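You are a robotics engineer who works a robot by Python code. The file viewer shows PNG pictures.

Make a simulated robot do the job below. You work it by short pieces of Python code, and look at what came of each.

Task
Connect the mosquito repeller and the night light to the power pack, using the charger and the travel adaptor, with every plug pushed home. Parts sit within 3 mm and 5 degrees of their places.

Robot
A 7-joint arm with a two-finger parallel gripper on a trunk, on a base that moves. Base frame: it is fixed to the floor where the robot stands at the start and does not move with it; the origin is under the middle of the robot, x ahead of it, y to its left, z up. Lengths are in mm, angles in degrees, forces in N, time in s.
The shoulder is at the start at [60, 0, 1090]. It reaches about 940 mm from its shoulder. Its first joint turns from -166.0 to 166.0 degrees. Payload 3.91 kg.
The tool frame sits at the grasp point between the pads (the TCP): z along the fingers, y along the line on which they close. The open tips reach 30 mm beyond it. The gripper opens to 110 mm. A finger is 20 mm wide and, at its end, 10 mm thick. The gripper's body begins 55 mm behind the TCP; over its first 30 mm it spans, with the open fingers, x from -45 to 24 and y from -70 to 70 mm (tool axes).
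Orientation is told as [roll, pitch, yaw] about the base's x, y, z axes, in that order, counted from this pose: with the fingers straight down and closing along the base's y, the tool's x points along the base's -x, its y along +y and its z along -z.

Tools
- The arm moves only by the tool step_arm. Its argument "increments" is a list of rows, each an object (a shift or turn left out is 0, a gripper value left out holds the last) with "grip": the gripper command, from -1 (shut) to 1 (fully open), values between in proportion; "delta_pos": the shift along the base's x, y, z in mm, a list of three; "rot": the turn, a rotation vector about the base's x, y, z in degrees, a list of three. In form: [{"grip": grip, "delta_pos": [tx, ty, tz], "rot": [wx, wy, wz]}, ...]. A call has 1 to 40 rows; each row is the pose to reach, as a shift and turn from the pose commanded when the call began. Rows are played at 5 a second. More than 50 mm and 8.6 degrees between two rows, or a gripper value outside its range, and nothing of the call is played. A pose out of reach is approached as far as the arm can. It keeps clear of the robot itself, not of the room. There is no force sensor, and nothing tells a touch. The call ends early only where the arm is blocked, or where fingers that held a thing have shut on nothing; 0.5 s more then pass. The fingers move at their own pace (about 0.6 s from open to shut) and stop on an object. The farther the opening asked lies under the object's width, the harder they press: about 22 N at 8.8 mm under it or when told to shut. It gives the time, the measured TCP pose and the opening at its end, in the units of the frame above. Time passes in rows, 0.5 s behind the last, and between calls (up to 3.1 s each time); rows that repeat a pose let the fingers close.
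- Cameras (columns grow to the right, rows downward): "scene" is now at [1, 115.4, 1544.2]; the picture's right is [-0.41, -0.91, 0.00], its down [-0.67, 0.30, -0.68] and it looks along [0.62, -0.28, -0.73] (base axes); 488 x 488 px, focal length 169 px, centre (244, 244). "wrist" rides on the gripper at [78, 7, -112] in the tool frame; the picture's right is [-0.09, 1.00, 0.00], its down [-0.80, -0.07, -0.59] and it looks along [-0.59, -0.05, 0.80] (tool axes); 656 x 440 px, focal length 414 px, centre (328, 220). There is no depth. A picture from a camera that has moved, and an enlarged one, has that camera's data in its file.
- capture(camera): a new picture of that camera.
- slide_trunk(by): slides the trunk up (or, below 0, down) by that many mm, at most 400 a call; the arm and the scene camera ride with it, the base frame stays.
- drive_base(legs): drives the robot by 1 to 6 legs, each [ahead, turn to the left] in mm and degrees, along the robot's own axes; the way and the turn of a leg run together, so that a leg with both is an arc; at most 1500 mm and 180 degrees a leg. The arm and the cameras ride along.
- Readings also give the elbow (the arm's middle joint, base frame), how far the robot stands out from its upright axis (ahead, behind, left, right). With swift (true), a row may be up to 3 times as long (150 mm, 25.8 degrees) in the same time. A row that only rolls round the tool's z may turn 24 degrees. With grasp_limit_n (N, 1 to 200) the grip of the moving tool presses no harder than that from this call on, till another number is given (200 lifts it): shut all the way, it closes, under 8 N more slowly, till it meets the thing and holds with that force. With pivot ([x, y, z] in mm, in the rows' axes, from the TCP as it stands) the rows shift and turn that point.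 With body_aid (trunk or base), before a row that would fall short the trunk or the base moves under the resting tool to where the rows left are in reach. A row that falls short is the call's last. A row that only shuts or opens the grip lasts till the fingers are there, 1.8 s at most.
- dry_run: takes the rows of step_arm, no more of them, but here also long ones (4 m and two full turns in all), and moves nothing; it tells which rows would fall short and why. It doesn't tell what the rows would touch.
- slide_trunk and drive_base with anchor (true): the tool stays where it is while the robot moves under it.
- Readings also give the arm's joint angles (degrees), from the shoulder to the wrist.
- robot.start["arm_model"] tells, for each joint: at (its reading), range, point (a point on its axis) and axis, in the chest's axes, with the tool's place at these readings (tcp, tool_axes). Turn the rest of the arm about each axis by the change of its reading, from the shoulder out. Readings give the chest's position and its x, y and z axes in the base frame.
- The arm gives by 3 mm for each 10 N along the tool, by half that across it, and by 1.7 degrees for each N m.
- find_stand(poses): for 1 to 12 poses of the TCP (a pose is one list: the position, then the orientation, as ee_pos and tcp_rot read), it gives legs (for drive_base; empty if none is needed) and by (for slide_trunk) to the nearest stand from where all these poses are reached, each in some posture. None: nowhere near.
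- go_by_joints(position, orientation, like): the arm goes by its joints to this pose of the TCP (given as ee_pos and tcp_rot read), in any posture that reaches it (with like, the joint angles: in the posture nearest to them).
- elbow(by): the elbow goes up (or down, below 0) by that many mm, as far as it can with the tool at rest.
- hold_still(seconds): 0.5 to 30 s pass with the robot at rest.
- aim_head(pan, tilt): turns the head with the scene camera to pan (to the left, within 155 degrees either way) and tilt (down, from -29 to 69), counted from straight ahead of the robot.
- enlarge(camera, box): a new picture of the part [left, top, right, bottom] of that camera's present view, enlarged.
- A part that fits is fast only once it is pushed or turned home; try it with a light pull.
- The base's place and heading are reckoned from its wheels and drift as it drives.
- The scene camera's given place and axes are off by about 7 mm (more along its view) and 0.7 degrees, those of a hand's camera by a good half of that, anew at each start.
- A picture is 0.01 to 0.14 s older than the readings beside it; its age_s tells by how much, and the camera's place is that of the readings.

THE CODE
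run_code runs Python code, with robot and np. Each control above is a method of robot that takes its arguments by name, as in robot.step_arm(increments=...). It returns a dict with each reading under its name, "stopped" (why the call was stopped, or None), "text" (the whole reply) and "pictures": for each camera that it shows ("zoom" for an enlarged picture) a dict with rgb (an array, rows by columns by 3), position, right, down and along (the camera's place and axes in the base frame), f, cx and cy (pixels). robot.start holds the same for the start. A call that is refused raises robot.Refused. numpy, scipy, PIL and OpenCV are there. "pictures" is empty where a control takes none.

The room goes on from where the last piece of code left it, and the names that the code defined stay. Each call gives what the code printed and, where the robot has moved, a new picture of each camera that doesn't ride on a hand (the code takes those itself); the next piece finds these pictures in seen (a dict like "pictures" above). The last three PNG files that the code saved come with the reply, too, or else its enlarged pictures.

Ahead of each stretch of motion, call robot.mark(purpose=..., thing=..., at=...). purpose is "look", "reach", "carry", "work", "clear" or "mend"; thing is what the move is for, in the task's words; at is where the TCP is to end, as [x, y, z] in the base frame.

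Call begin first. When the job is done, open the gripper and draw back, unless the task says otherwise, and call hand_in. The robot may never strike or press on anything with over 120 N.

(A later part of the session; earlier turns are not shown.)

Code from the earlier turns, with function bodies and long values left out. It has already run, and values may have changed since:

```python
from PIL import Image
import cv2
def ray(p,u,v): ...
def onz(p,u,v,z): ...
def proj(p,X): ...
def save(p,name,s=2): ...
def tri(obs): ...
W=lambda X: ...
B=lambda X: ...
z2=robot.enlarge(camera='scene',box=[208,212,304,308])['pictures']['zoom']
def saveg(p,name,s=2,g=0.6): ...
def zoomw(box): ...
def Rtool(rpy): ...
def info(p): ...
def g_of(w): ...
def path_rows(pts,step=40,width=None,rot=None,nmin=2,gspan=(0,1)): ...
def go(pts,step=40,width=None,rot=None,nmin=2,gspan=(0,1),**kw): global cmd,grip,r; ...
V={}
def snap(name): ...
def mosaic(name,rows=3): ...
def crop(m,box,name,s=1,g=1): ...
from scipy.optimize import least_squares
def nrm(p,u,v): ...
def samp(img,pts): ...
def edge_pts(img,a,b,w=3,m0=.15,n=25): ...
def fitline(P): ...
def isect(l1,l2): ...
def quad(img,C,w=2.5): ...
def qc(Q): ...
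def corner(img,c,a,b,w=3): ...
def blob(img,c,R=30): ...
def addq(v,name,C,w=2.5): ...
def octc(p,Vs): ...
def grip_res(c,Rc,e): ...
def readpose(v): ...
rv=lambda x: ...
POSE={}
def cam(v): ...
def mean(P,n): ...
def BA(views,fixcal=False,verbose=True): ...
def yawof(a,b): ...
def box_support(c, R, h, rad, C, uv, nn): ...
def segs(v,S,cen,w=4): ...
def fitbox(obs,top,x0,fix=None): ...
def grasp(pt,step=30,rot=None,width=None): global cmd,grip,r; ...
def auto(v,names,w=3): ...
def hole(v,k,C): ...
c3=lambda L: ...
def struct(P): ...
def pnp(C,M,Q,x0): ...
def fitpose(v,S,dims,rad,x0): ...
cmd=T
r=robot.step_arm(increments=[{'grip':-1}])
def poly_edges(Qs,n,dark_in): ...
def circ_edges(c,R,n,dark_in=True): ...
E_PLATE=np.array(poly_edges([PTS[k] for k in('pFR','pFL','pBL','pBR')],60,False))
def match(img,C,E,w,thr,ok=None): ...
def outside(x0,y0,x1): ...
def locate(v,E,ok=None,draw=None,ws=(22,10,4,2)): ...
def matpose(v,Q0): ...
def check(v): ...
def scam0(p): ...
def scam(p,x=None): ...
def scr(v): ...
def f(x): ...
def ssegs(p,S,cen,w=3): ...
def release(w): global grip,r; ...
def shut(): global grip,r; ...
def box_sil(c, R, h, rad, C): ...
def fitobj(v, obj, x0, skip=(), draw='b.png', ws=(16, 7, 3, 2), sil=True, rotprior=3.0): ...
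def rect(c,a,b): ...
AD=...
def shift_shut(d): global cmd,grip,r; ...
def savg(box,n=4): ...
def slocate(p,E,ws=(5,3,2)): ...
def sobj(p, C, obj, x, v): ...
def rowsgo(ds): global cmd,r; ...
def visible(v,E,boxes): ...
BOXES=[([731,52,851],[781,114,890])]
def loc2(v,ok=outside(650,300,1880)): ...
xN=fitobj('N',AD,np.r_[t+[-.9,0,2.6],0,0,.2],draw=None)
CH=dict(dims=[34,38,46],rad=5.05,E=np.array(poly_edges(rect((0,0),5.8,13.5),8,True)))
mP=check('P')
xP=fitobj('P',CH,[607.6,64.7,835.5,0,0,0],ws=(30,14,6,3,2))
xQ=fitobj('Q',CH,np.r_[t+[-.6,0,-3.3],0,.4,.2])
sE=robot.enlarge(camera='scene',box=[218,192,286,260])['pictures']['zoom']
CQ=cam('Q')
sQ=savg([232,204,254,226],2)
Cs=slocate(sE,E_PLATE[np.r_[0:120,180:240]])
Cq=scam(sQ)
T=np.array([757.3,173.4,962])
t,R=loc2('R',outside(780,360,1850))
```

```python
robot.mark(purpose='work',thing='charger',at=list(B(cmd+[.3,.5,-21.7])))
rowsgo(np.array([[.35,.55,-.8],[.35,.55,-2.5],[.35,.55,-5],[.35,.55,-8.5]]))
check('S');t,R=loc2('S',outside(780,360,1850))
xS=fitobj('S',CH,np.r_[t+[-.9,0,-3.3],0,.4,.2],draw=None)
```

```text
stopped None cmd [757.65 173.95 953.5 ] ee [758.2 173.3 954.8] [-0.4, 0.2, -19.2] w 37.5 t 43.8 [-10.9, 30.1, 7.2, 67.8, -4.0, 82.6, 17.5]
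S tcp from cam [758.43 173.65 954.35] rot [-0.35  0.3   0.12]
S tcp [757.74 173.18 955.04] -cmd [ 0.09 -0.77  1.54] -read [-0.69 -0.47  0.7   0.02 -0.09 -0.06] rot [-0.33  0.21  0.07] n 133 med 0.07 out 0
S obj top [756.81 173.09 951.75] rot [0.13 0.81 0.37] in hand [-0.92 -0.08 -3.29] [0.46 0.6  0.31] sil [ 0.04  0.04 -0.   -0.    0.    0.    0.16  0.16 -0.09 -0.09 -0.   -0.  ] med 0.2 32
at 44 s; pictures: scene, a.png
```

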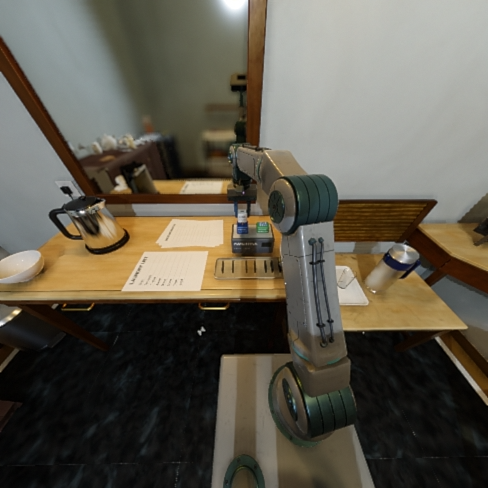

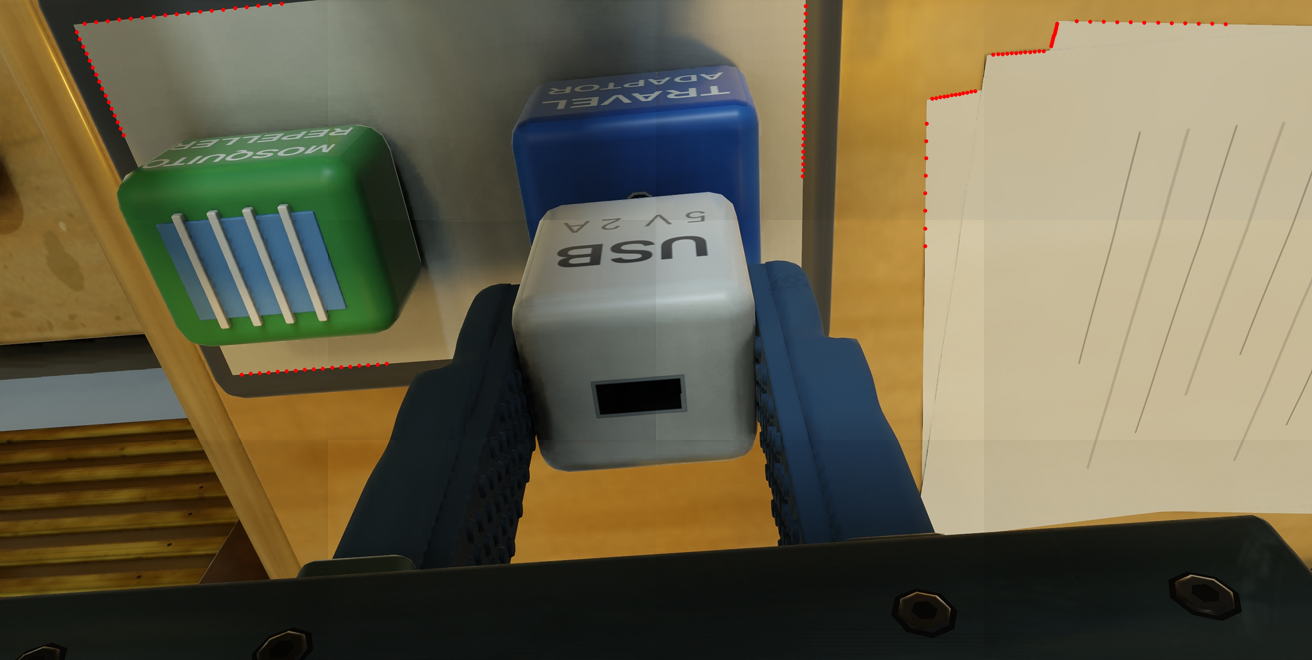

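```python
T=np.array([cmd[0]-.8,cmd[1]-.2,930.5])
robot.mark(purpose='work',thing='charger',at=list(B(T+[0,0,10])))
go([T],5.5,width=0)
check('T');t,R=loc2('T',outside(780,360,1850))
xT=fitobj('T',CH,np.r_[t+[-.9,0,-3.3],0,.4,.2],draw=None)
sE=robot.enlarge(camera='scene',box=[218,192,286,260])['pictures']['zoom'];saveg(sE,'c.png',2,.8)
```

```text
stopped None cmd [756.85 173.75 930.5 ] ee [757.6 173.8 939.6] [-0.2, -0.2, -19.5] w 37.5 t 45.2 [-304.0, 306.0]
T tcp from cam [758.68 171.94 938.55] rot [-0.25 -0.16 -0.1 ]
T tcp [757.28 172.95 939.47] -cmd [ 0.43 -0.8   8.97] -read [-1.41  1.01  0.92  0.08 -0.03  0.06] rot [-0.17 -0.19 -0.04] n 128 med 0.06 out 0
T obj top [756.36 172.86 936.21] rot [0.3  0.42 0.25] in hand [-0.93 -0.08 -3.26] [0.46 0.6  0.29] sil [ 0.03  0.03 -0.   -0.    0.    0.    0.18  0.18 -0.12 -0.12 -0.   -0.  ] med 0.21 32
at 45 s; pictures: scene, a.png, c.png
```

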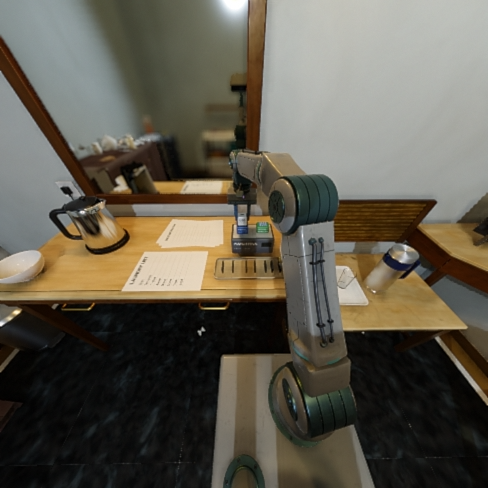

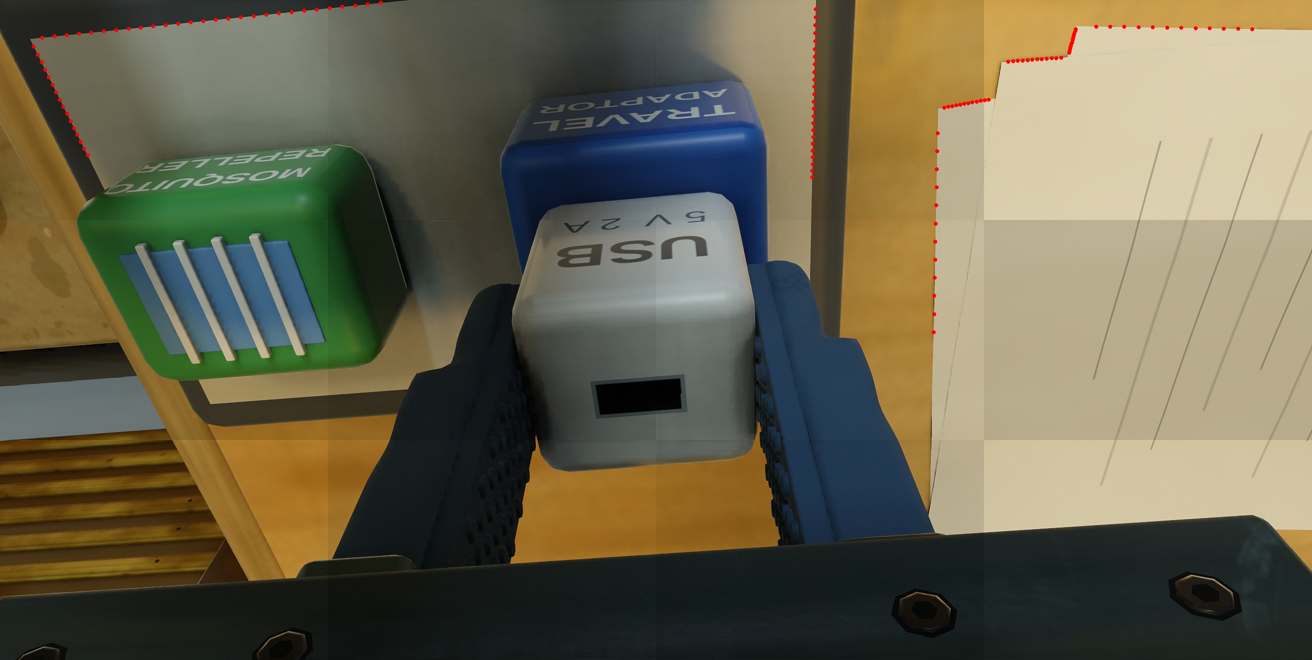

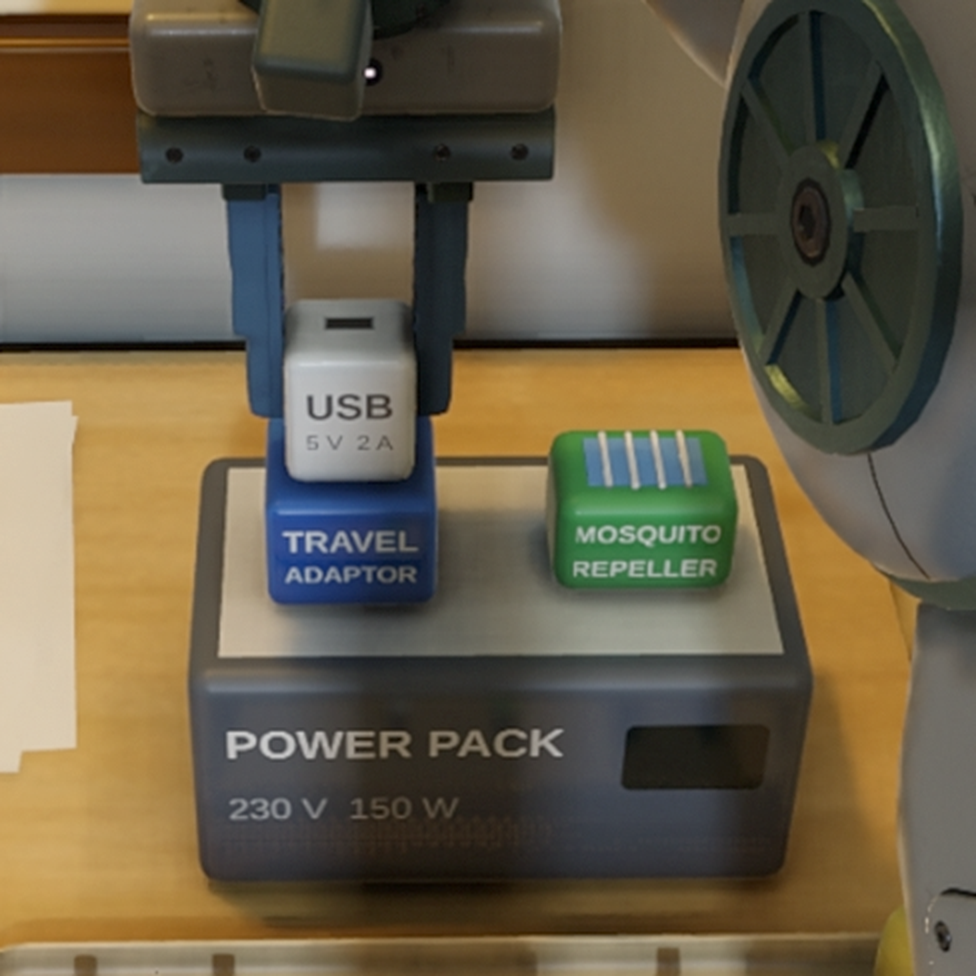

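```python
T=np.array([cmd[0],cmd[1],941.4])
robot.mark(purpose='work',thing='charger',at=list(B(T)))
go([T],6,width=0)
check('U');t,R=loc2('U',outside(780,360,1850))
xU=fitobj('U',CH,np.r_[t+[-.9,0,-3.3],0,.4,.2],draw=None)
crop(mP,[300,380,950,1030],'b.png',1.5,.7)
saveg(z2,'c.png');Image.open('c.png').crop((680,400,880,640)).resize((800,960),Image.BICUBIC).save('c.png')
```

```text
stopped None cmd [756.85 173.75 941.4 ] ee [757.6 173.7 939.6] [-0.2, -0.2, -19.4] w 37.5 t 46.1 [-304.0, 306.0]
U tcp from cam [758.69 171.83 938.47] rot [-0.18 -0.11 -0.08]
U tcp [757.28 172.82 939.46] -cmd [ 0.43 -0.93 -1.94] -read [-1.41  0.99  0.98  0.09 -0.03  0.05] rot [-0.09 -0.15 -0.02] n 128 med 0.06 out 0
U obj top [756.34 172.74 936.23] rot [0.36 0.43 0.22] in hand [-0.95 -0.07 -3.23] [0.45 0.58 0.24] sil [ 0.03  0.03  0.    0.    0.    0.    0.19  0.19 -0.05 -0.05 -0.   -0.  ] med 0.16 32
at 46 s; pictures: scene, a.png, b.png, c.png
```

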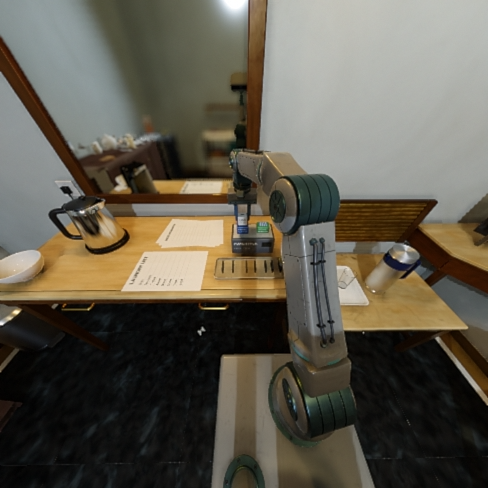

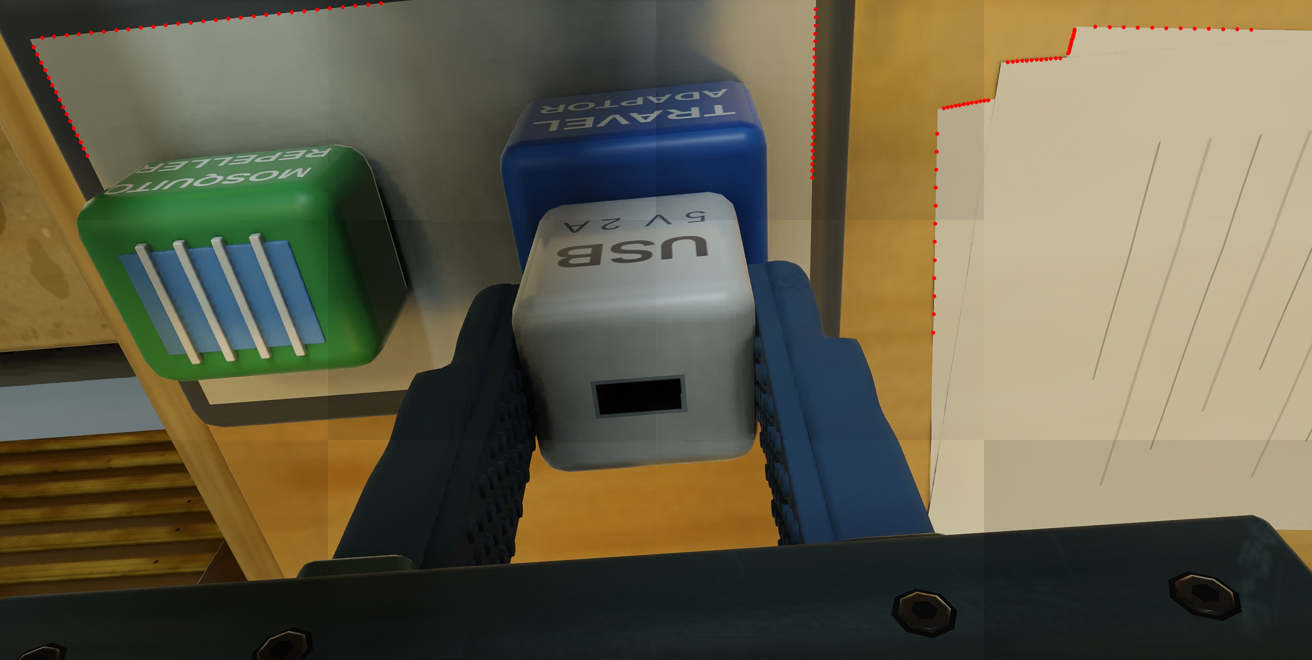

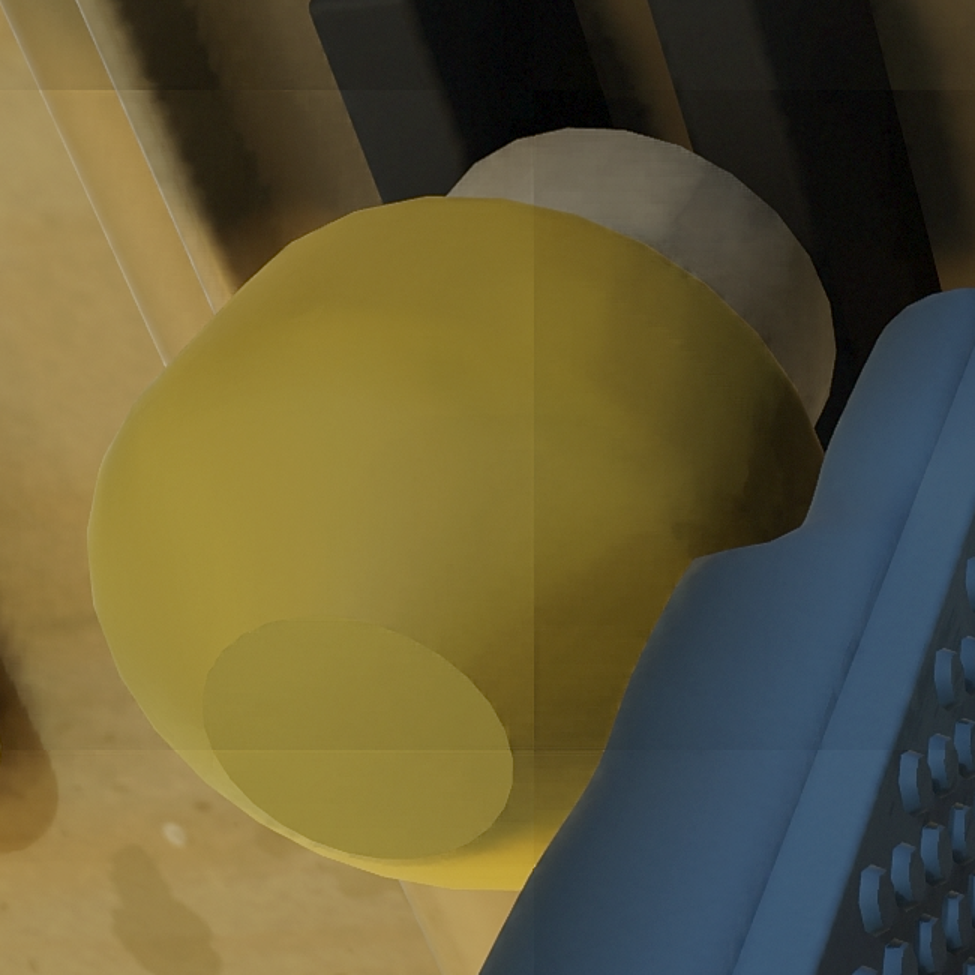

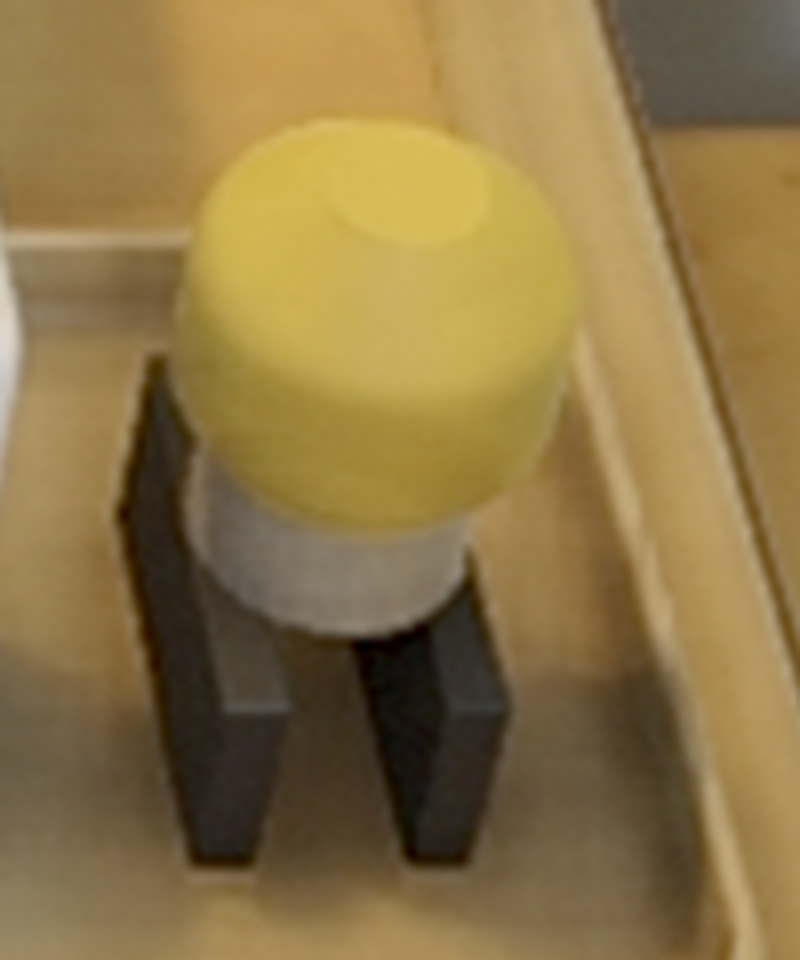

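```python
def circ(P):
    A=np.c_[2*P[:,:2],np.ones(len(P))];s=np.linalg.lstsq(A,(P[:,:2]**2).sum(1),rcond=None)[0];return s[:2].round(2),np.sqrt(s[2]+s[:2]@s[:2]).round(2)
CA=cam('A')
print('disc',circ(np.array([onz(CA,300+x/2.5,y/2.5,839.4) for x,y in[(203,520),(300,432),(462,600),(375,690)]])))
tP,RP_=readpose('P');POSE['P']=(tP+np.array([607.4+.4,64.7,836.3-.6])-xP[:3],RP_);CP=cam('P')
print('discP',circ(np.array([onz(CP,300+x/1.5,380+y/1.5,839.4) for x,y in[(203,700),(320,617),(513,765),(405,858)]])))
print('base',circ(np.array([onz(CP,300+x/1.5,380+y/1.5,790.3) for x,y in[(475,162),(520,138),(570,128),(625,129),(680,145),(730,173),(778,213),(812,258),(831,305),(835,360)]])))
robot.mark(purpose='clear',thing='charger',at=list(B(cmd)))
release(58)
robot.mark(purpose='reach',thing='night light',at=list(B([607.8,8,832])))
go([[756.85,173.75,978],[748,165,998],[618,18,960],[607.8,8,900],[607.8,8,832]],46,width=58)
mV=check('V');crop(mV,[800,250,1800,1150],'b.png',1,.7)
sE=robot.enlarge(camera='scene',box=[225,200,310,285])['pictures']['zoom'];saveg(sE,'c.png',2,.8)
```

```text
disc (array([607.65,   7.31]), np.float64(7.99))
discP (array([608.02,   7.19]), np.float64(8.03))
base (array([607.42,   7.73]), np.float64(14.05))
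None 58.5
stopped None cmd [607.8   8.  832. ] ee [606.7   9.3 831.9] [-0.2, -0.2, -18.8] w 58.5 t 49.3 [-304.0, 306.0]
V tcp from cam [606.02   9.86 831.69] rot [-0.05 -0.06  0.43]
at 49 s; pictures: scene, a.png, b.png, c.png
```

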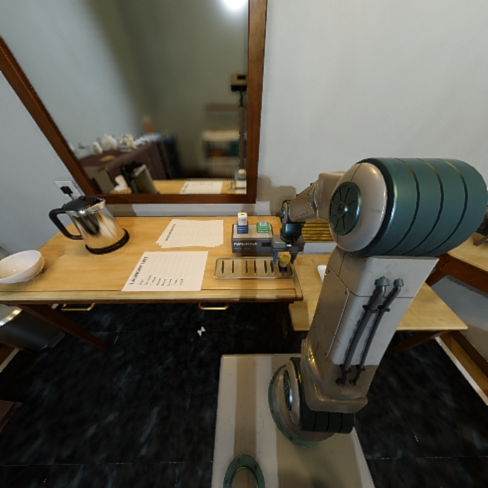

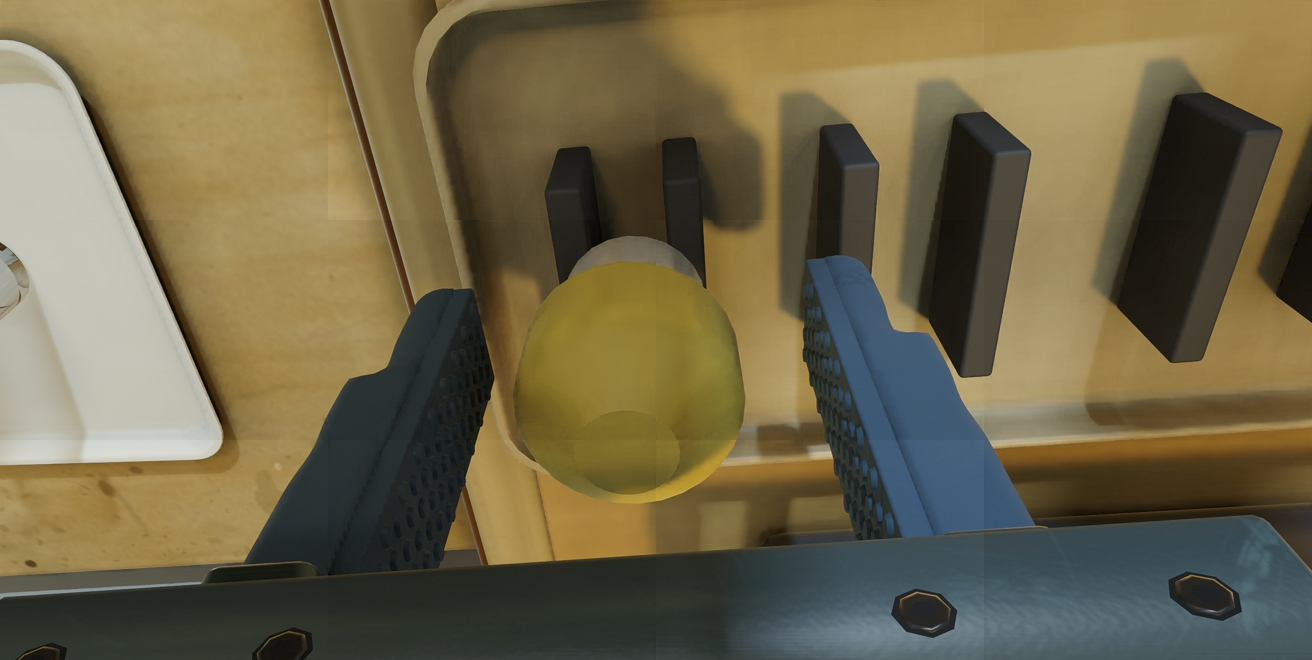

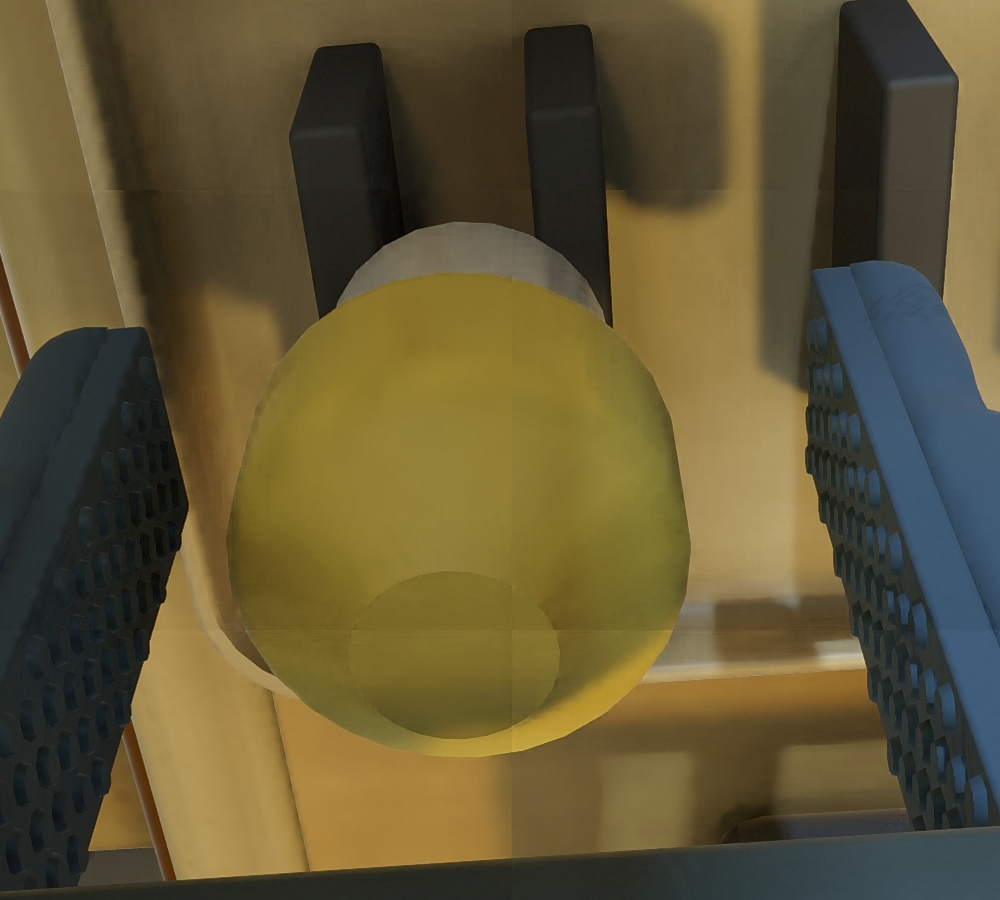

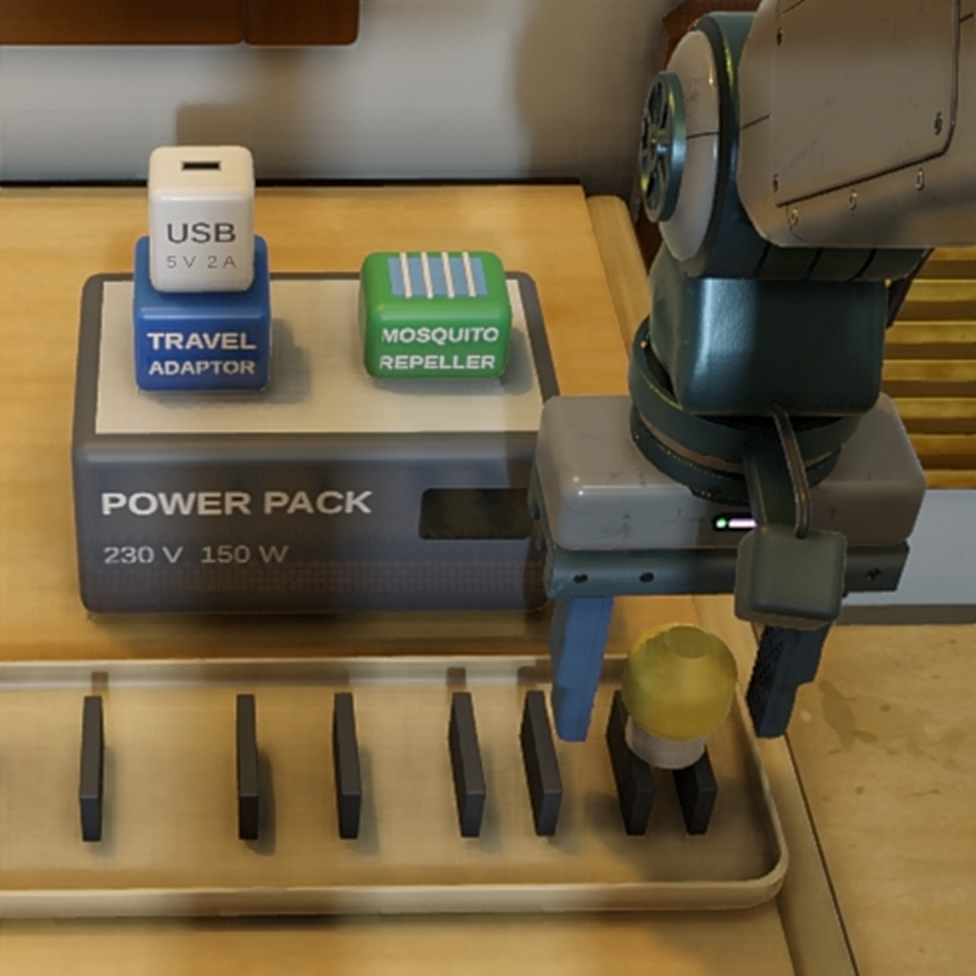

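```python
ang=np.linspace(0,2*np.pi,240,endpoint=False);UC=np.c_[np.cos(ang),np.sin(ang),0*ang]
def ring(C,x,rr,zz): R=rv([x[3],x[4],0]);return proj(C,(UC*rr+[0,0,zz])@R.T+x[:3])
def hull(P): return P[cv2.convexHull(P.astype(np.float32),returnPoints=False).ravel()]
def sdist(H,P):
    e=np.roll(H,-1,0)-H;L=np.linalg.norm(e,axis=1);k=L>1e-3;n=np.c_[e[:,1],-e[:,0]][k]/L[k,None];n*=np.sign(((H[k]-H.mean(0))*n).sum(1))[:,None]
    return (P@n.T-(H[k]*n).sum(1)).max(1)
def nl_curves(C,x,sh): return [ring(C,x,14,0),hull(np.concatenate([ring(C,x,sh[i],sh[i+1]) for i in(0,2,4,6)])),ring(C,x,sh[6],sh[7])]
def curve_pts(img,H,w,sel,step=14):
    Hc=np.r_[H,H[:1]];s=np.r_[0,np.cumsum(np.linalg.norm(np.diff(Hc,axis=0),axis=1))];out=[]
    at=lambda q:np.array([np.interp(q%s[-1],s,Hc[:,k]) for k in(0,1)])
    for q in np.arange(0,s[-1],step):
        if sel(at(q)):
            P=edge_pts(img,at(q-3),at(q+3),w,.5,1)
            if len(P):out.append(P[0])
    return np.array(out).reshape(-1,2)
def nl_match(v,x,sh,w,ok=lambda u:True):
    b,h,d=nl_curves(cam(v),x,sh);img=V[v]['m']['rgb']
    ns=lambda u:ok(u) and min(u[0]%656,-u[0]%656,u[1]%440,-u[1]%440)>w+3
    return [curve_pts(img,b,w,lambda u:ns(u) and sdist(h,u[None])[0]>w+4,8),curve_pts(img,h,w,ns),curve_pts(img,d,min(w,8),lambda u:ns(u) and sdist(h,u[None])[0]<-10)]
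def nl_res(v,x,sh,M): return np.concatenate([sdist(H,P) for H,P in zip(nl_curves(cam(v),x,sh),M) if len(P)])
CV=cam('V');print(circ(np.array([onz(CV,800+x,250+y,839.4) for x,y in[(349,655),(450,571),(559,650),(455,739)]])),circ(np.array([onz(CV,800+x,250+y,790.3) for x,y in[(345,290),(400,237),(460,222),(530,236),(590,290)]])))
sh=np.array([15,18,19,26,18,40,8,49.1]);X0={'A':np.array([607.6,7.4,790.3]),'P':np.array([607.7,7.4,790.3])}
c,_=circ(np.array([onz(CV,800+x,250+y,839.4) for x,y in[(349,655),(450,571),(559,650),(455,739)]]));X0['V']=np.r_[c,790.3]
OK={'A':lambda u:True,'P':lambda u:not(u[0]>640 and u[1]>660),'V':lambda u:True}
for w in(20,12,7,4,3):
    M={v:nl_match(v,np.r_[X0[v],0,0],sh,w,OK[v]) for v in X0}
    def f(y): return np.r_[np.concatenate([nl_res(v,np.r_[y[8+3*i:11+3*i],0,0],y[:8],M[v]) for i,v in enumerate(X0)]),(y[:8]-sh)*.3,(y[10]-790.3)*5]
    s=least_squares(f,np.r_[sh,np.ravel(list(X0.values()))],loss='cauchy',f_scale=max(1,w/4),diff_step=None);sh=s.x[:8]
    for i,v in enumerate(X0):X0[v]=s.x[8+3*i:11+3*i]
print(sh.round(2),{v:X0[v].round(2) for v in X0},np.median(abs(s.fun)));print('rel',X0['V']-readpose('V')[0])
def nl_draw(v,x,M,name='b.png'):
    a=(((V[v]['m']['rgb']/255.)**.7)*255).astype(np.uint8)
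    for H in nl_curves(cam(v),x,sh):cv2.polylines(a,[H.astype(np.int32)],True,(0,255,0),1)
    for q in np.concatenate(M):cv2.circle(a,(int(q[0]),int(q[1])),2,(255,0,0),-1)
    Image.fromarray(a[150:1100,800:1800]).save(name)
nl_draw('V',np.r_[X0['V'],0,0],M['V'])
```

```text
(array([608.16,   7.78]), np.float64(8.02)) (array([607.23,   7.91]), np.float64(13.68))
[18.88 22.27 18.94 37.74 17.54 41.13  8.   50.02] {'A': array([607.49,   7.85, 790.31]), 'P': array([607.47,   7.7 , 790.26]), 'V': array([607.79,   7.87, 789.87])} 0.3839829218088653
rel [  1.7672964   -1.98984986 -41.81740139]
at 49 s; pictures: b.png
```

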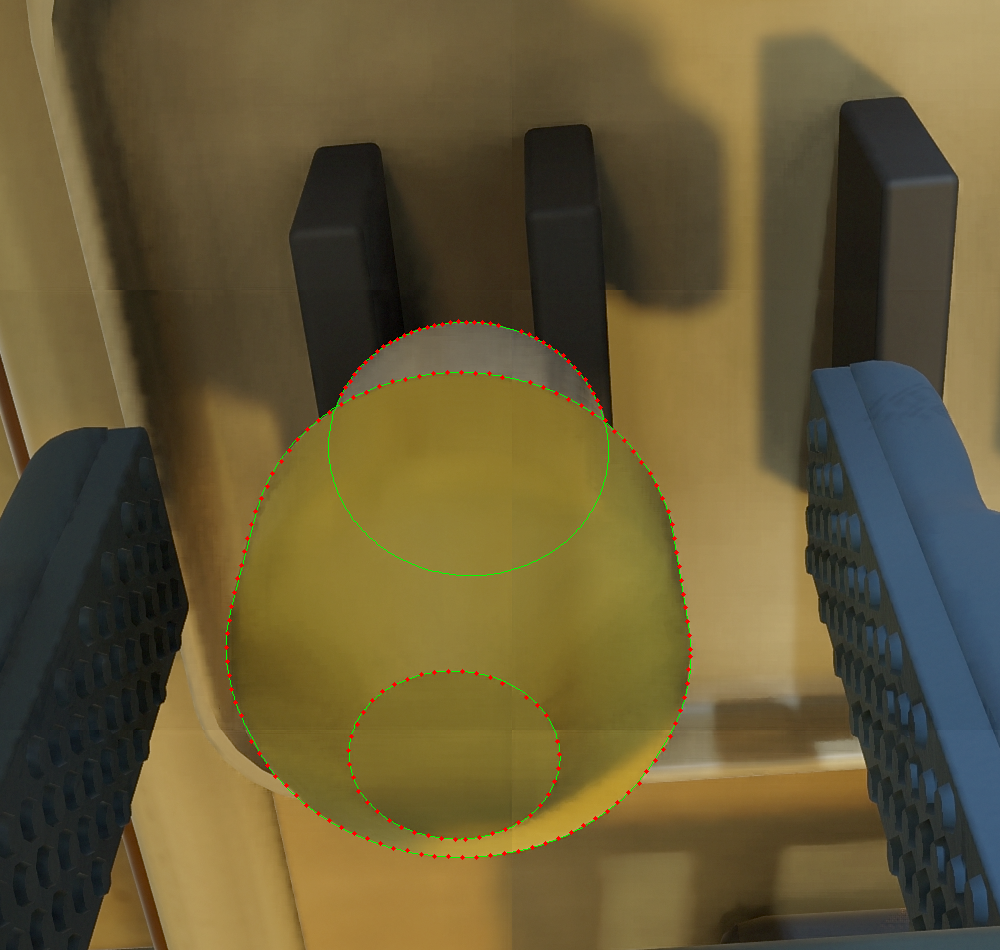

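```python
robot.mark(purpose='reach',thing='night light',at=list(B(cmd+[1.2,-1.6,0])))
shift_shut(np.array([1.2,-1.6,0]))
assert 34<r['width']<39
robot.mark(purpose='carry',thing='night light',at=list(B([756.2,173.7,1001])))
go([[cmd[0],cmd[1],900],[625,24,1022],[746,163,1020],[756.2,173.7,1001]],32,width=0)
BOXES.append(([736,151,890],[776,195,940]))
check('W');t,R=loc2('W',outside(780,360,1850))
def nl_fit(v,x0,ws=(16,8,4,3)):
    x=np.array(x0,float)
    for w in ws:
        M=nl_match(v,x,sh,w);s=least_squares(lambda y:np.r_[nl_res(v,y,sh,M),y[3:]*.1],x,loss='cauchy',f_scale=max(1,w/4));x=s.x
    t,R=POSE[v];print(v,'base',x[:3].round(2),'tilt',x[3:].round(2),'tip',(x[:3]+rv([x[3],x[4],0])@[0,0,-12]).round(2),'in hand',(x[:3]-t).round(2),np.median(abs(s.fun)).round(2));nl_draw(v,x,M);return x
xW=nl_fit('W',np.r_[t+[.5,0,-41.8],0,0])
sE=robot.enlarge(camera='scene',box=[214,184,290,260])['pictures']['zoom']
sW=savg([230,196,256,222],2);saveg(sW,'c.png',2,.8)
```

```text
None 36.5
stopped None cmd [ 756.2  173.7 1001. ] ee [756.9 171.3 999.2] [-0.2, -0.2, -18.8] w 36.5 t 54.2 [-304.0, 306.0]
W tcp from cam [757.11 171.32 999.67] rot [-0.21 -0.18  0.52]
W tcp [ 756.79  171.69 1000.41] -cmd [ 0.59 -2.01 -0.59] -read [-0.32  0.37  0.74  0.14  0.01 -0.03] rot [-0.07 -0.16  0.5 ] n 109 med 0.08 out 0
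W base [756.75 171.75 959.19] tilt [0.04 0.02] tip [756.75 171.76 947.19] in hand [-4.000e-02  6.000e-02 -4.122e+01] 0.38
at 54 s; pictures: scene, a.png, b.png, c.png
```

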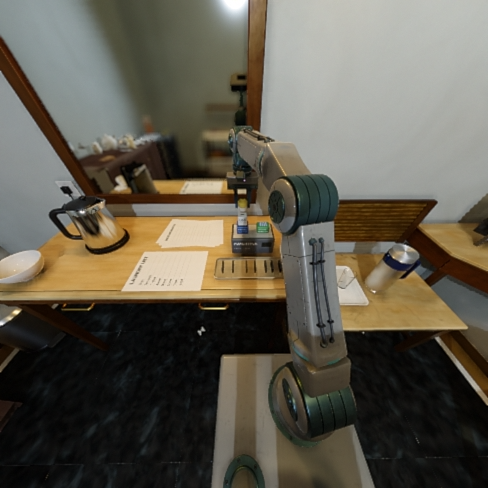

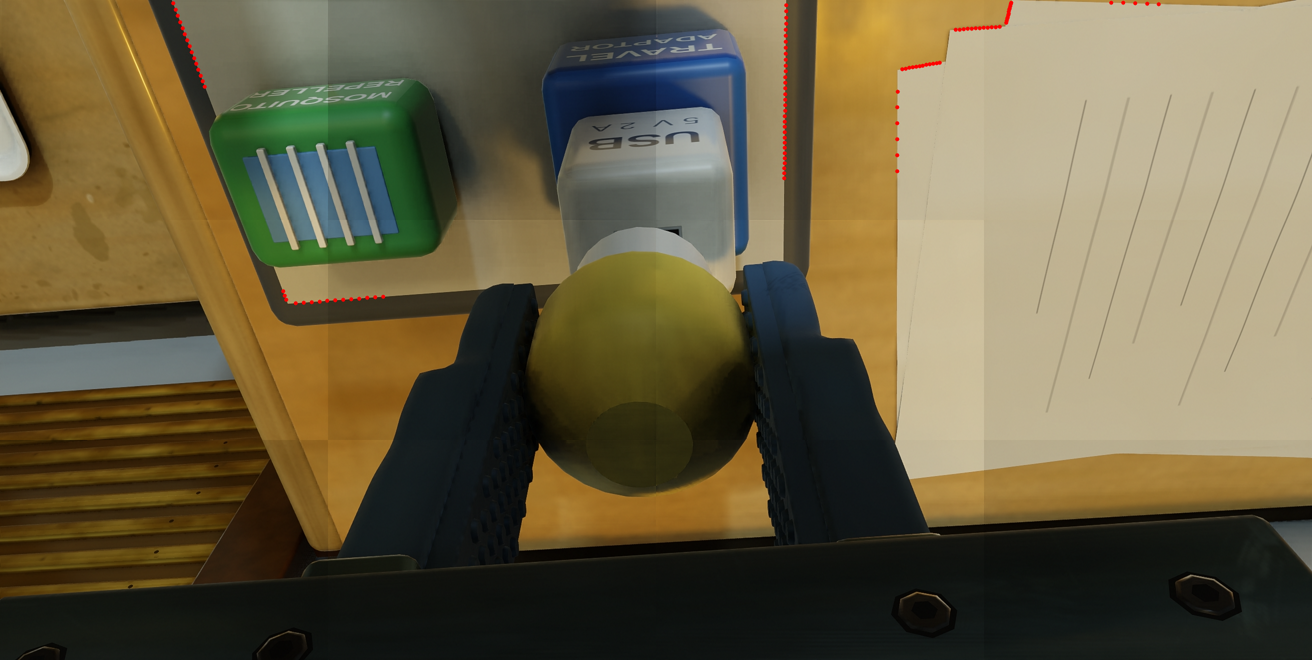

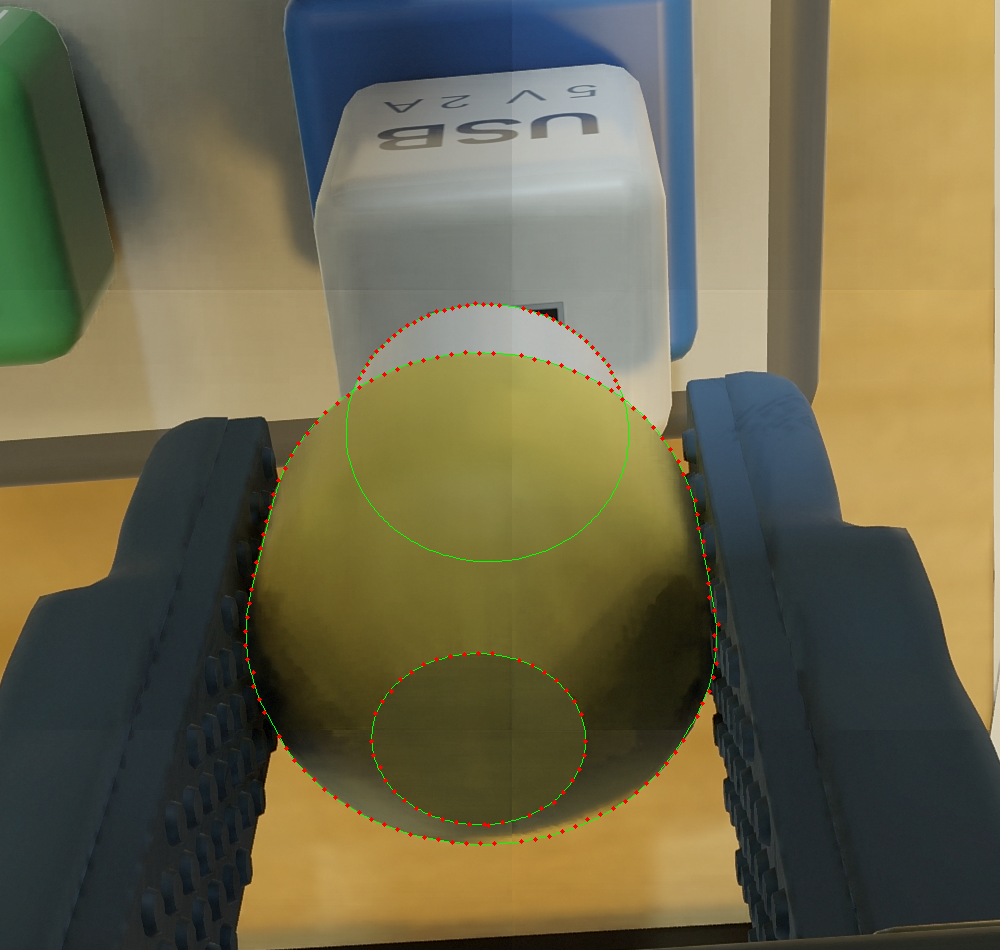

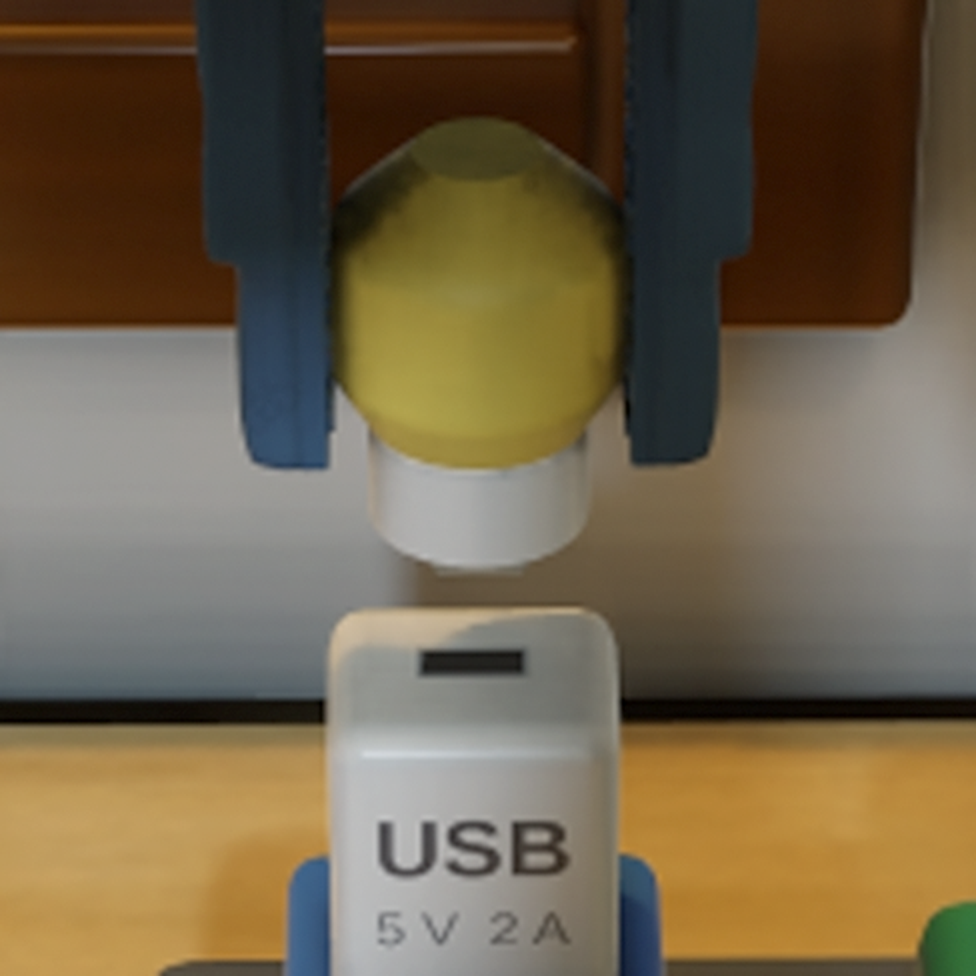

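```python
CW=cam('W')
c_=corner(V['W']['m']['rgb'],(1357,459),(1330,461),(1358,472),2);print(c_)
for zz in(936.3,937.1):print('slot centre',onz(CW,*c_,zz)+[2.87,-6.73,0])
Cs=slocate(sE,E_PLATE[np.r_[0:120,180:240]]);Cq=scam(sW);Cq['position']=Cs['position']
print('slot scene',proj(Cq,[756.1,172.9,937.1])*2,'tri',tri([(CW,*c_),(Cq,420/2,675/2)]))
for L in(8,9,10,12):print(L,proj(Cq,xW[:3]+[-2.25,6,-L])*2,proj(Cq,xW[:3]+[-2.25,-6,-L])*2)
print('base front',proj(Cq,xW[:3]+[-14,0,0])*2,'disc',proj(Cq,xW[:3]+[0,0,50])*2)
a=sW['rgb'][250:350,190:290].astype(float);a=np.clip((a-40)*2.2,0,255).astype(np.uint8);Image.fromarray(a).resize((900,900),Image.BICUBIC).save('a.png')
```

```text
[1357.35699233  457.25189634]
slot centre [755.82726528 172.70587558 936.3       ]
slot centre [755.50118685 172.70974209 937.1       ]
scene cam shift [ 1.77  0.21 -0.61] 0.08
slot scene [475.73788033 661.06036031] tri (array([752.5, 179.8, 937.3]), [np.float64(0.3), np.float64(0.3)])
8 [437.82992576 573.66880211] [531.44352293 573.38489214]
9 [437.87559113 580.4370354 ] [531.39820581 580.15192774]
10 [437.92116782 587.19212402] [531.35297669 586.90582386]
12 [438.01205616 600.66302017] [531.2627814  600.37435045]
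base front [485.3995939  567.93490503] disc [484.48120944 148.32399425]
at 54 s; pictures: a.png
```

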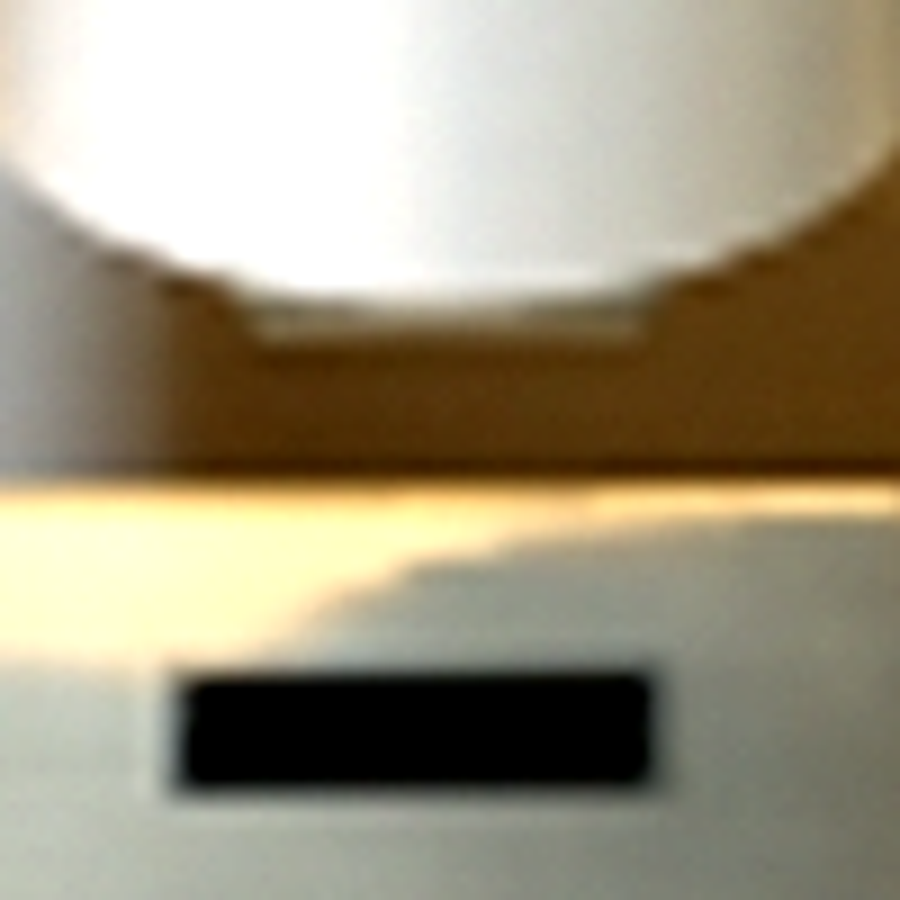

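```python
T=np.array([755.7,174.0,989])
robot.mark(purpose='carry',thing='night light',at=list(B(T)))
go([T],5,width=0,rot=[0,0,-.25])
def nlcheck(v):
    check(v);t,R=loc2(v,outside(780,360,1850));return nl_fit(v,np.r_[t+[0,0,-41.2],0,0])
xX=nlcheck('X')
sW=savg([230,196,256,222],1);saveg(sW,'c.png',2,.8)
```

```text
stopped None cmd [755.7 174.  989. ] ee [756.4 175.5 988.1] [-0.2, -0.1, -19.2] w 36.5 t 55.4 [-304.0, 306.0]
X tcp from cam [757.35 173.37 988.25] rot [-0.09 -0.1  -0.06]
X tcp [755.9  173.53 988.91] -cmd [ 0.2  -0.47 -0.09] -read [-1.45  0.15  0.67  0.   -0.01  0.05] rot [-0.08 -0.1  -0.02] n 120 med 0.08 out 0
X base [755.81 173.58 947.69] tilt [0.03 0.09] tip [755.79 173.59 935.69] in hand [ -0.09   0.05 -41.22] 0.35
at 55 s; pictures: scene, a.png, b.png, c.png
```

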